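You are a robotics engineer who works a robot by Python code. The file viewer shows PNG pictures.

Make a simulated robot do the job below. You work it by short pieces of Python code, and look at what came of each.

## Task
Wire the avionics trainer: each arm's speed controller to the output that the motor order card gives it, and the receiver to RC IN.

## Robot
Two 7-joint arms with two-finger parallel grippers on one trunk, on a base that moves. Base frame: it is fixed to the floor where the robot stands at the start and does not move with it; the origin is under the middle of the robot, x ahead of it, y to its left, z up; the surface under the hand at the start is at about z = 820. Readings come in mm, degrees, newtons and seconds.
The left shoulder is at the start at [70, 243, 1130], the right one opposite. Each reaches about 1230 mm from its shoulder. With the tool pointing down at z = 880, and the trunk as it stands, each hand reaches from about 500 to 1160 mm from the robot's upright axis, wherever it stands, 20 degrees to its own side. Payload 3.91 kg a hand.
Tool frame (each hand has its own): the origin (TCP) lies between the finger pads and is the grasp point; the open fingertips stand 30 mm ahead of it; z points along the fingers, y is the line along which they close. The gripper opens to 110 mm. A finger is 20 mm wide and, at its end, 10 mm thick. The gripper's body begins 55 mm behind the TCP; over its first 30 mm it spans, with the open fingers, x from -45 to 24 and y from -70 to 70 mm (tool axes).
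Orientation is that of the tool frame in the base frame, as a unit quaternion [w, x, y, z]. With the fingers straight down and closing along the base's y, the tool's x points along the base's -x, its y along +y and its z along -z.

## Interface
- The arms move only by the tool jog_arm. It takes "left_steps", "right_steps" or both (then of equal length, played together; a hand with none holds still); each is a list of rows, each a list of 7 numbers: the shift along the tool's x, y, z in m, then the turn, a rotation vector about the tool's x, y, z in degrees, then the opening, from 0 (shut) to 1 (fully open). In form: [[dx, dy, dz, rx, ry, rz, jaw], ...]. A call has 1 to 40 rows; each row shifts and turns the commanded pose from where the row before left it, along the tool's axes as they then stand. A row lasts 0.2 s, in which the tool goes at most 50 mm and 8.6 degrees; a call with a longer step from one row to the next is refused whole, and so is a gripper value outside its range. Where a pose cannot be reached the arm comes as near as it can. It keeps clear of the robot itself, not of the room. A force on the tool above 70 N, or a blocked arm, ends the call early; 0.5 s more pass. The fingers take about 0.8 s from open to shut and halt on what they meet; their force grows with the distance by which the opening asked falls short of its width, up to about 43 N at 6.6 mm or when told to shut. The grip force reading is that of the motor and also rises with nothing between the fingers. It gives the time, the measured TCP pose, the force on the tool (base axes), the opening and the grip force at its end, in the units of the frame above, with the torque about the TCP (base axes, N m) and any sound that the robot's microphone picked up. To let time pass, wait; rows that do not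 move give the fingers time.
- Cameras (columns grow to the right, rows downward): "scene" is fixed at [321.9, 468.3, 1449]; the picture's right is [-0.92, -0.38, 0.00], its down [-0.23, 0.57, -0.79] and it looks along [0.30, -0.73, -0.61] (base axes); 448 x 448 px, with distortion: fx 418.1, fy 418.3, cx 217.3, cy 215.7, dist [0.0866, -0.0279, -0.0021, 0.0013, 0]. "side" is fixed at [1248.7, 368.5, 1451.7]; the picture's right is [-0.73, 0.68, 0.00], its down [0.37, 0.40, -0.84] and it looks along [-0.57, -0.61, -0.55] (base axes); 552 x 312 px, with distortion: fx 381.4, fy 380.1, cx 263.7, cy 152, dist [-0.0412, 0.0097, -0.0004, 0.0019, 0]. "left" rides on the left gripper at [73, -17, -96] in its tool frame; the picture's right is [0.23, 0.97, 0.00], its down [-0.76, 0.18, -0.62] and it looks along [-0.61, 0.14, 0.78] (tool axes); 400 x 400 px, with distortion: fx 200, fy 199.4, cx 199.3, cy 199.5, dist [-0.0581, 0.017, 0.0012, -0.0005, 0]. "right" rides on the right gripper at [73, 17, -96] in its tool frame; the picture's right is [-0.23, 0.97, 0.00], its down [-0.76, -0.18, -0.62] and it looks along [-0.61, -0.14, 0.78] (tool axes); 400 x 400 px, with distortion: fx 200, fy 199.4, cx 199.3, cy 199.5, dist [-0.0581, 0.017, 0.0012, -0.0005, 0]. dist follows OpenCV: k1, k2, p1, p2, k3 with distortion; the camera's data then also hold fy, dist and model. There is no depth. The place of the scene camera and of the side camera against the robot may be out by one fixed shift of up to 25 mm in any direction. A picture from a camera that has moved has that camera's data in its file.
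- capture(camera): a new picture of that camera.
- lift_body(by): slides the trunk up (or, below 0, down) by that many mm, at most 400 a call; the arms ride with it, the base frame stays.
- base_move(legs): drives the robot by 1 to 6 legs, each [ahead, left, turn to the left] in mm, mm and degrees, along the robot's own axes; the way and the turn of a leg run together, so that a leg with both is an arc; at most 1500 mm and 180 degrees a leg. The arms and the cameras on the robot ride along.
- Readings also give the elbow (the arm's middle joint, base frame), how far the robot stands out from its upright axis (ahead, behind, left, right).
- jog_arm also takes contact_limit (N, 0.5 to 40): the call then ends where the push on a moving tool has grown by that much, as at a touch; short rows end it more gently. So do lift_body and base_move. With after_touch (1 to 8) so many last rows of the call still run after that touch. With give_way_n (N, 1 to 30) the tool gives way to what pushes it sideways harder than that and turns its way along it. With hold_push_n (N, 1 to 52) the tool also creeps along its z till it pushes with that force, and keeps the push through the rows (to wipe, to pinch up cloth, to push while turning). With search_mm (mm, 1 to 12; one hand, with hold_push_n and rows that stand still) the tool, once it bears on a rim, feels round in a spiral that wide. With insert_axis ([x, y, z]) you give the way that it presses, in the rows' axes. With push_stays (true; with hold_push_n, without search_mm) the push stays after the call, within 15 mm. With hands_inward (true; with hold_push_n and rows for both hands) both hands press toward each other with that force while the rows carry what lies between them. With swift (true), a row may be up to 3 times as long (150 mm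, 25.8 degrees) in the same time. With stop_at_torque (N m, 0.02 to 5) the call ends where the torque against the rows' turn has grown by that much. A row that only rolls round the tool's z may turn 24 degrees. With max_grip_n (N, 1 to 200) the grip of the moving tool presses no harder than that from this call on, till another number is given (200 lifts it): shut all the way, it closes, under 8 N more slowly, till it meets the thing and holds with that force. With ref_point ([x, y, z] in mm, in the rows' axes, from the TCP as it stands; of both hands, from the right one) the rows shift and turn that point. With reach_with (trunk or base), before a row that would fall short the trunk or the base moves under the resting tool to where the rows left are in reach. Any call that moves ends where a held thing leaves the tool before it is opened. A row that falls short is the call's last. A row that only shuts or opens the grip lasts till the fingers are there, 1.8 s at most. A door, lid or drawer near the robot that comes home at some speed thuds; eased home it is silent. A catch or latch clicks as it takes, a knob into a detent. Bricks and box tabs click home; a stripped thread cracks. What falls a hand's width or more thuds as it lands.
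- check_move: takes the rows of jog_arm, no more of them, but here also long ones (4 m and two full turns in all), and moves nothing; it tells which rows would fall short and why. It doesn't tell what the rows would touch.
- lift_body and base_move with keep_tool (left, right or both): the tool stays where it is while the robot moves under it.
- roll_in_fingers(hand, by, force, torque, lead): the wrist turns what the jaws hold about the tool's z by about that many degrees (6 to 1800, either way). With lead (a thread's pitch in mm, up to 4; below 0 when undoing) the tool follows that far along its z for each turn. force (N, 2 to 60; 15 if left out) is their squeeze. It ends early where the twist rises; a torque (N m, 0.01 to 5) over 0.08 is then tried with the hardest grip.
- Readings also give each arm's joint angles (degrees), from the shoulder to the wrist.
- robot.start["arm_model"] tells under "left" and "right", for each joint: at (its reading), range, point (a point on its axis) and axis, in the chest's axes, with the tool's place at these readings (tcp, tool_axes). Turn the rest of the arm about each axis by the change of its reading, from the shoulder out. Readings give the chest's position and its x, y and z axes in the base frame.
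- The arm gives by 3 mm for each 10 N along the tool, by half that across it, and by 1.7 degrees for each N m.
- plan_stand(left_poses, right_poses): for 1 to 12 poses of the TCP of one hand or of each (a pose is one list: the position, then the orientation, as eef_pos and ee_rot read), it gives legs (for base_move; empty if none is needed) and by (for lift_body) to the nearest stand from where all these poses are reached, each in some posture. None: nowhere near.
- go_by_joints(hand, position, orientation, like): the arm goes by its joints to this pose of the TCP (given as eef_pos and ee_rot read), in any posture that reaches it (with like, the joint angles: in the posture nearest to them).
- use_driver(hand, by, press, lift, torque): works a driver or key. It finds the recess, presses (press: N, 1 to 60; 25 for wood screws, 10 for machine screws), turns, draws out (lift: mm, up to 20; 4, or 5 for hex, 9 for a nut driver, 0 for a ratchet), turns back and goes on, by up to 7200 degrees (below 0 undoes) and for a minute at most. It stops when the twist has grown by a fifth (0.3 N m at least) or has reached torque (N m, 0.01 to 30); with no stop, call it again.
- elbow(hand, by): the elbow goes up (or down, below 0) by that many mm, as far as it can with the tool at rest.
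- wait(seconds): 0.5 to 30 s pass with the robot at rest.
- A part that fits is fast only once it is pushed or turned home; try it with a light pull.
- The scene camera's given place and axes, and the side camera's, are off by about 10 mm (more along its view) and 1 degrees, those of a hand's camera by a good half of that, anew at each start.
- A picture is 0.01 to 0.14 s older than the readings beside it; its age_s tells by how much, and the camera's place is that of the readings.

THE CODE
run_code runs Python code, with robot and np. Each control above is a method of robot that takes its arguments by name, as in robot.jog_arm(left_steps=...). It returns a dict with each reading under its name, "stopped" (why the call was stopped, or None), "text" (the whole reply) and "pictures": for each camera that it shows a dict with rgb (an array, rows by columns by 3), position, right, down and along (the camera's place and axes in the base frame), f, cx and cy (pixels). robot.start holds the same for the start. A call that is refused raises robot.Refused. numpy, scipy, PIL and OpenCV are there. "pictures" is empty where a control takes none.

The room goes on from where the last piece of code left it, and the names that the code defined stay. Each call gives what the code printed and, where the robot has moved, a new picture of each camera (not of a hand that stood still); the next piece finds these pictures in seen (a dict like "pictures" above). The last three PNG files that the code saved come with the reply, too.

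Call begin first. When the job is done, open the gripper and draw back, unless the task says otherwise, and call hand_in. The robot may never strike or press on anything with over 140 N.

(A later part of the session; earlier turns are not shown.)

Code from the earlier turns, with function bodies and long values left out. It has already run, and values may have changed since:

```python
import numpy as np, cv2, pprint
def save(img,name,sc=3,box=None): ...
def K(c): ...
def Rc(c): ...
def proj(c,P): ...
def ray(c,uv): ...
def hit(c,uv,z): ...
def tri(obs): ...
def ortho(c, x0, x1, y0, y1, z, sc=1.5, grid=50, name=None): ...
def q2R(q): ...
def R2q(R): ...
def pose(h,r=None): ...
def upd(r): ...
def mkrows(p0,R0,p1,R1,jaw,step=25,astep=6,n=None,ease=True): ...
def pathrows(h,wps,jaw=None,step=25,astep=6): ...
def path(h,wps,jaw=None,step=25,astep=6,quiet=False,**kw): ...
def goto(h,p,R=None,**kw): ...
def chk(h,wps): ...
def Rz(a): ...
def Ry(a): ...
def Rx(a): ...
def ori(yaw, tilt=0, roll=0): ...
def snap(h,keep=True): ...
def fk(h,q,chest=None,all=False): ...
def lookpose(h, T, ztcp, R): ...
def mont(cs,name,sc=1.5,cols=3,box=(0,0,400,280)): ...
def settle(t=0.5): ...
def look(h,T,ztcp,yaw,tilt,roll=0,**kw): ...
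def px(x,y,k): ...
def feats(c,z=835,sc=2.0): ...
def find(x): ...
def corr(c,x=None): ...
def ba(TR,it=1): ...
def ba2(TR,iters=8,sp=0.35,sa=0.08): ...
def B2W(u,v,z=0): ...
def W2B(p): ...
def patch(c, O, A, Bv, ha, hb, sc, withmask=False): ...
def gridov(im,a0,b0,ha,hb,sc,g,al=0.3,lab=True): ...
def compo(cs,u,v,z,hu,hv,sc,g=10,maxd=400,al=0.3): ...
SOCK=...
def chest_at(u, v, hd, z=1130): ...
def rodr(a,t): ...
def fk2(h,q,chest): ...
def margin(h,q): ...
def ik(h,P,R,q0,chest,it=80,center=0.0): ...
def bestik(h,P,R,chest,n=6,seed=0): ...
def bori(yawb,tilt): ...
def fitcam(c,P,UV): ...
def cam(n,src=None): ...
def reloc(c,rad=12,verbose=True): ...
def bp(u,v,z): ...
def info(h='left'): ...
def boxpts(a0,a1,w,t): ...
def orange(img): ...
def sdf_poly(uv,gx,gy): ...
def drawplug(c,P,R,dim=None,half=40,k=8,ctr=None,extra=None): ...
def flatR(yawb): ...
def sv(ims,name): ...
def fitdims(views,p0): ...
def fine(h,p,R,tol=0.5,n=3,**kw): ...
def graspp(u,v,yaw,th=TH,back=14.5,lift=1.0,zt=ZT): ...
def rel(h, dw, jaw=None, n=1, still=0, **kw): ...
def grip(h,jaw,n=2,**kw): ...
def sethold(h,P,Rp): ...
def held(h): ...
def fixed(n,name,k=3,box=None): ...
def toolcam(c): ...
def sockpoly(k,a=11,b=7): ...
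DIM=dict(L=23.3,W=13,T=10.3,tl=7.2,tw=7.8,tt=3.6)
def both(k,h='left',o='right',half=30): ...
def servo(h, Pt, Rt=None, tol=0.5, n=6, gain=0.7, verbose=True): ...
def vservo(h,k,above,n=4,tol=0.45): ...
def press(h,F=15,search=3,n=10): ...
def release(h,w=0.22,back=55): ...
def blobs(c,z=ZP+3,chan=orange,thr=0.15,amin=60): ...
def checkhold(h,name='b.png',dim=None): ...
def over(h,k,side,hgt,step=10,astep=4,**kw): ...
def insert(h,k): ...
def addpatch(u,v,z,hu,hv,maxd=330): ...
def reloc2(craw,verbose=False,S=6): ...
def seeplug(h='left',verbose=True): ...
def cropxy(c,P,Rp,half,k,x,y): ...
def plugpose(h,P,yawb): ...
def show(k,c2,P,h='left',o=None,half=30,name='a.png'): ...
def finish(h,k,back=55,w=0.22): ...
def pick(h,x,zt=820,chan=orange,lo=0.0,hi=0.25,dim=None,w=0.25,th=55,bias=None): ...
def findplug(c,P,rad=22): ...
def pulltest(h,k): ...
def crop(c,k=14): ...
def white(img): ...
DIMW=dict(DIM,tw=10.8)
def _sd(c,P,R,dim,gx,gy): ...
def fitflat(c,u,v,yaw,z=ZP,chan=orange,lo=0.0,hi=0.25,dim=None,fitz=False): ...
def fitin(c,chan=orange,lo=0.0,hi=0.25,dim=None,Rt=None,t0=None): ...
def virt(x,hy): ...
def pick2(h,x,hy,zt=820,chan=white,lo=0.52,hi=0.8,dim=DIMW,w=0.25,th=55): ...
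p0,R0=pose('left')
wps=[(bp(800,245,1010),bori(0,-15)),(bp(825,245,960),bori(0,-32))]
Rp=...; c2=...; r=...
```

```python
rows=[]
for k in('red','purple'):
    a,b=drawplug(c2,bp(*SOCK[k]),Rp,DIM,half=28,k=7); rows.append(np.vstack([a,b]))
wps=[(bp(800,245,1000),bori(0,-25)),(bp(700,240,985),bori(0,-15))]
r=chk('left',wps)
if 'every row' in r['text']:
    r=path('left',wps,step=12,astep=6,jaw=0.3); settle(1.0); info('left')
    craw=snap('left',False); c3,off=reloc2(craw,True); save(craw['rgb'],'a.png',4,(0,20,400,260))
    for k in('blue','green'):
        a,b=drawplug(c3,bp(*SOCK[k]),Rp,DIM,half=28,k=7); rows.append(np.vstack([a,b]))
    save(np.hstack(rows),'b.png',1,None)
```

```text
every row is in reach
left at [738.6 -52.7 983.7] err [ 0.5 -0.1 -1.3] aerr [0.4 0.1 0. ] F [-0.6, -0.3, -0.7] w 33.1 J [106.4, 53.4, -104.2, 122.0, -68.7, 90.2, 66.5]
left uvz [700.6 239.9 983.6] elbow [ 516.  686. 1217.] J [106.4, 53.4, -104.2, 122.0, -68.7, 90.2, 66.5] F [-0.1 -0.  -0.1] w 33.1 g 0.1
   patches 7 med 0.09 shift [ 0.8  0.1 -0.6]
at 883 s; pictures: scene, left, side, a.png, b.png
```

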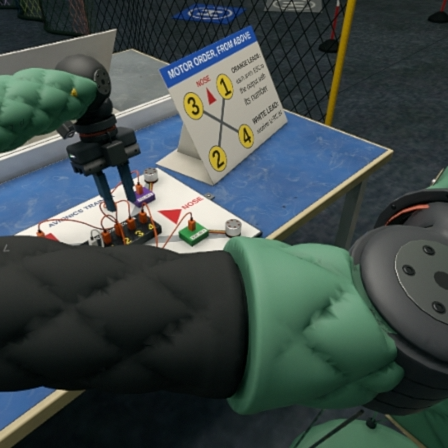

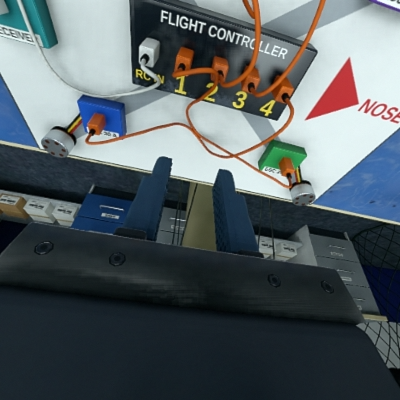

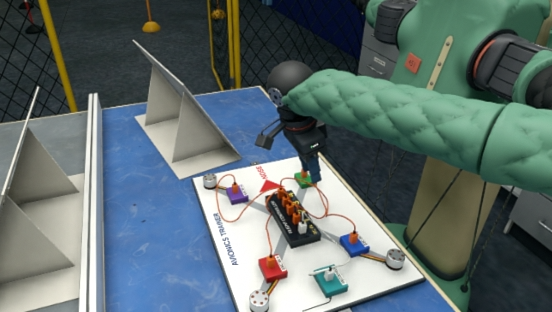

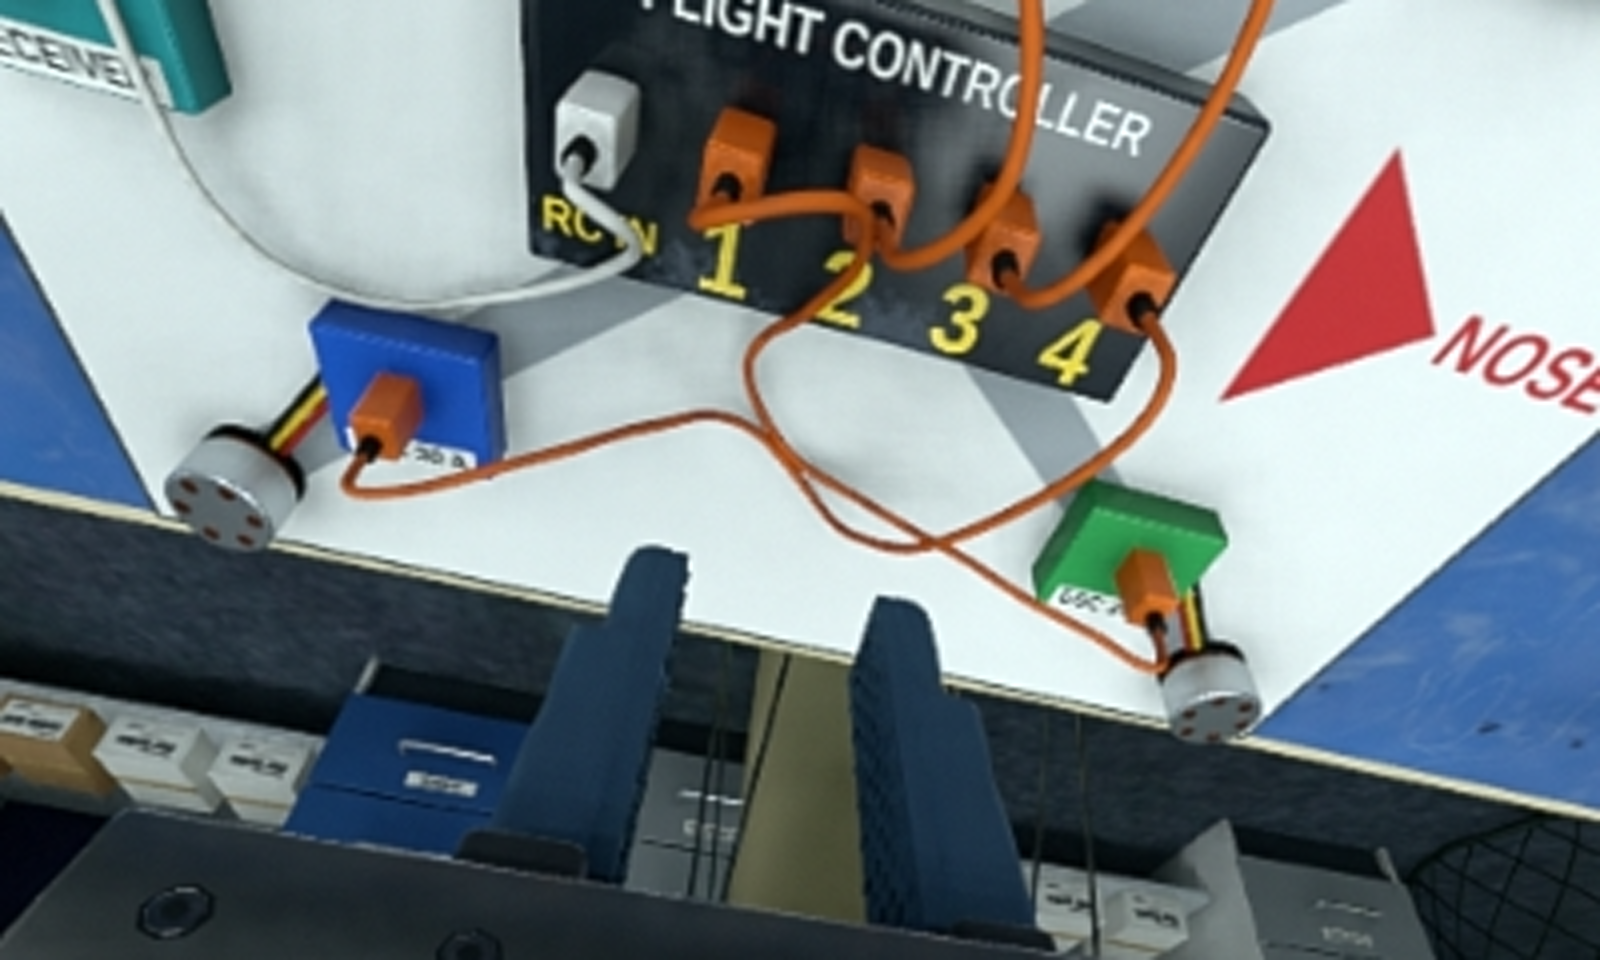

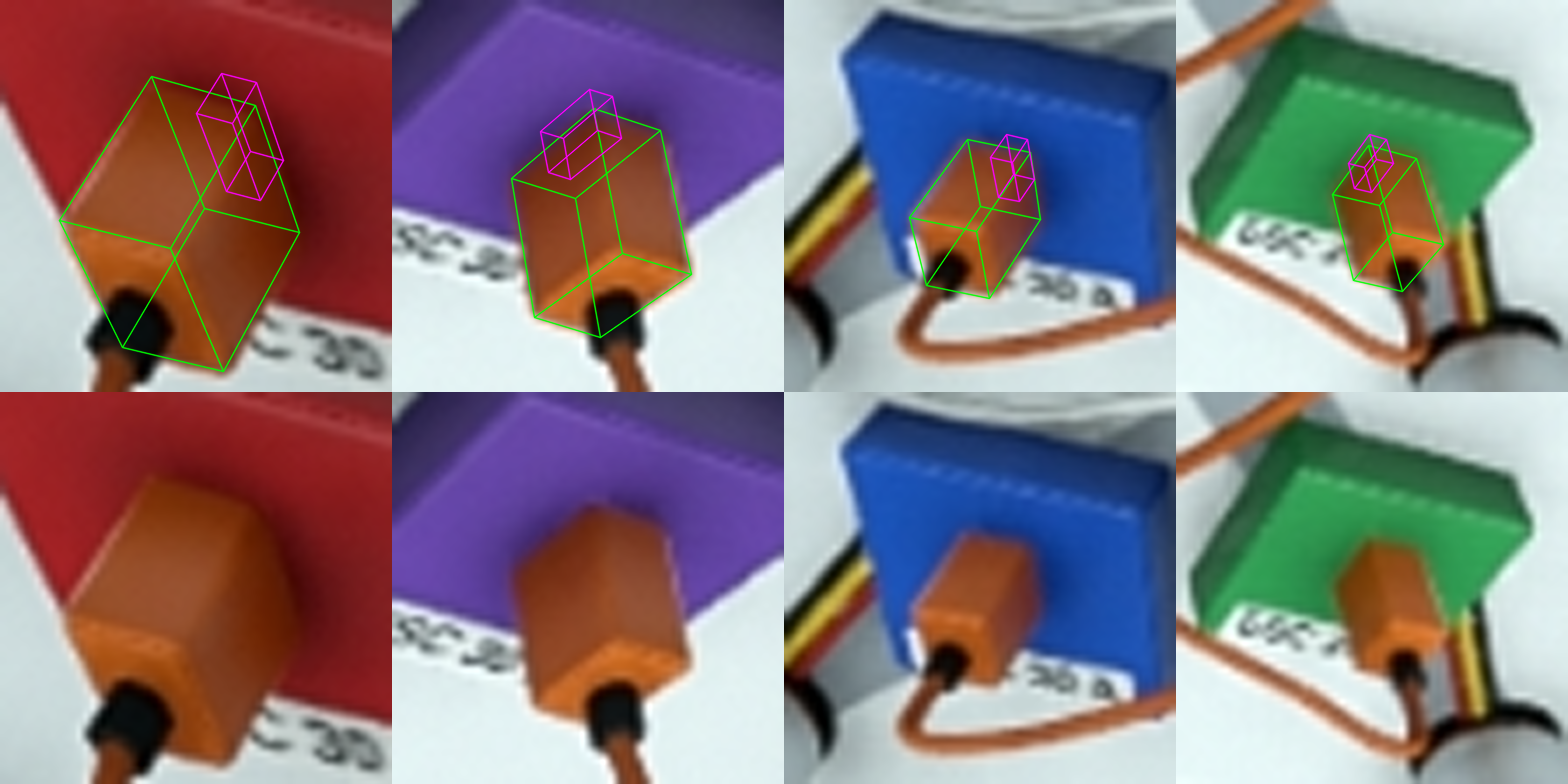

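```python
wps=[(bp(700,260,1100),bori(0,0)),(bp(660,530,1160),bori(0,5))]
r=chk('left',wps)
if 'every row' in r['text']:
    r=path('left',wps,step=18,astep=6,jaw=1.0)
grip('right',1.0,4); r=robot.wait(seconds=3); upd(r); info('left'); info('right')
fixed('scene','a.png',4,(0,30,330,400)); fixed('side','b.png',4,(120,30,450,312))
```

```text
every row is in reach
left at [ 815.8  231.4 1159.8] err [ 1.2  1.4 -0.2] aerr [-0.2  0.1 -0.2] F [0.5, -0.6, 0.4] w 109.9 J [119.1, 84.0, -93.7, 121.4, -76.8, 105.6, 39.1]
left uvz [ 660.7  531.6 1159.8] elbow [ 258.  807. 1172.] J [119.1, 84.0, -93.7, 121.4, -76.8, 105.6, 39.1] F [ 0.2  0.1 -0.2] w 109.9 g 0.1
right uvz [ 476.7 -617.3 1148. ] elbow [  23. -730. 1148.] J [89.0, 109.6, -62.3, 125.2, 106.6, -111.0, 8.9] F [ 0.4  0.5 -0.5] w 109.8 g 0.1
at 894 s; pictures: scene, right, left, side, a.png, b.png
```

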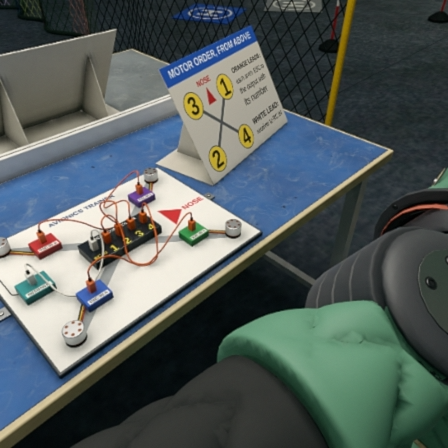

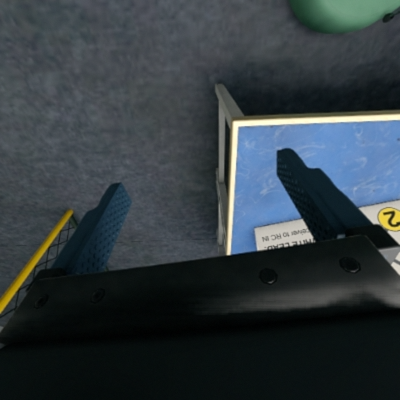

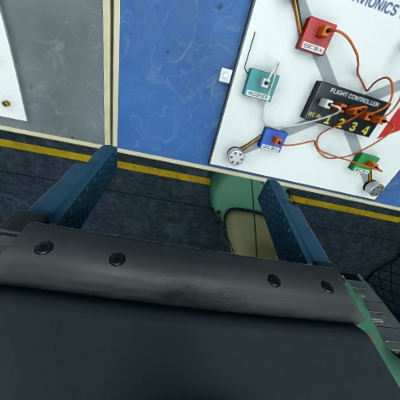

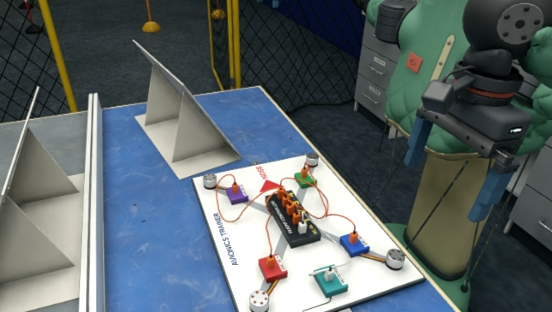

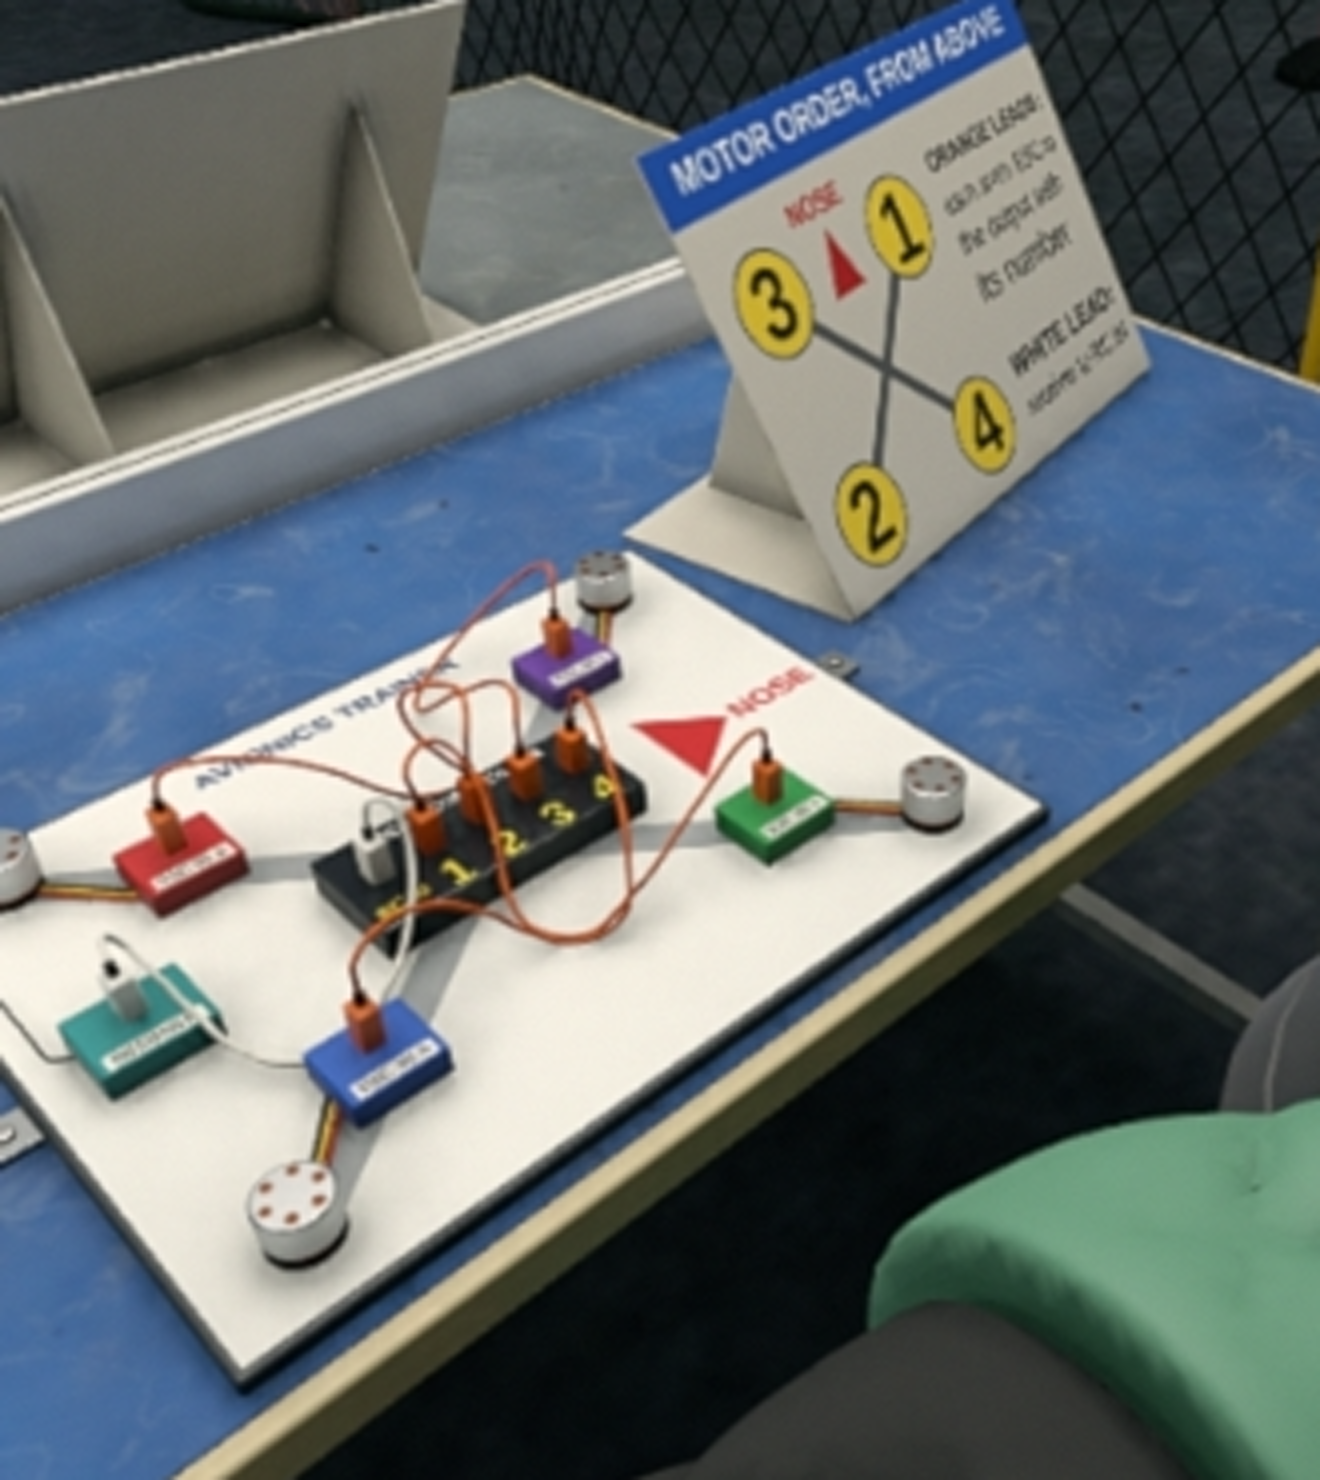

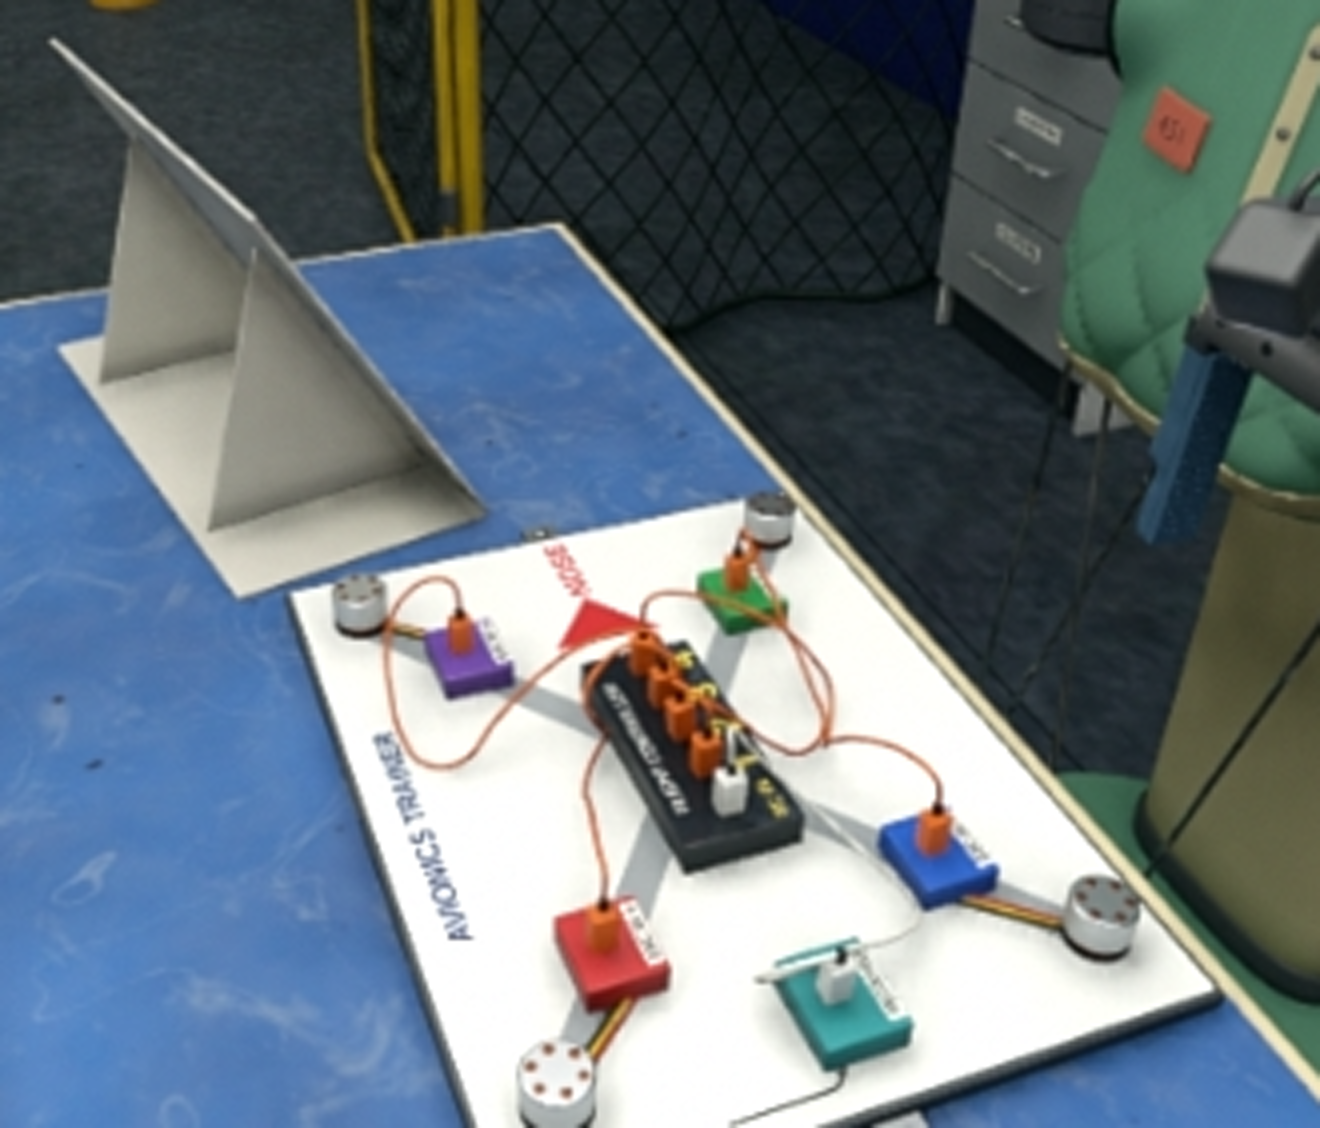

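Request:
hand_in()

```text
Handed in.
```

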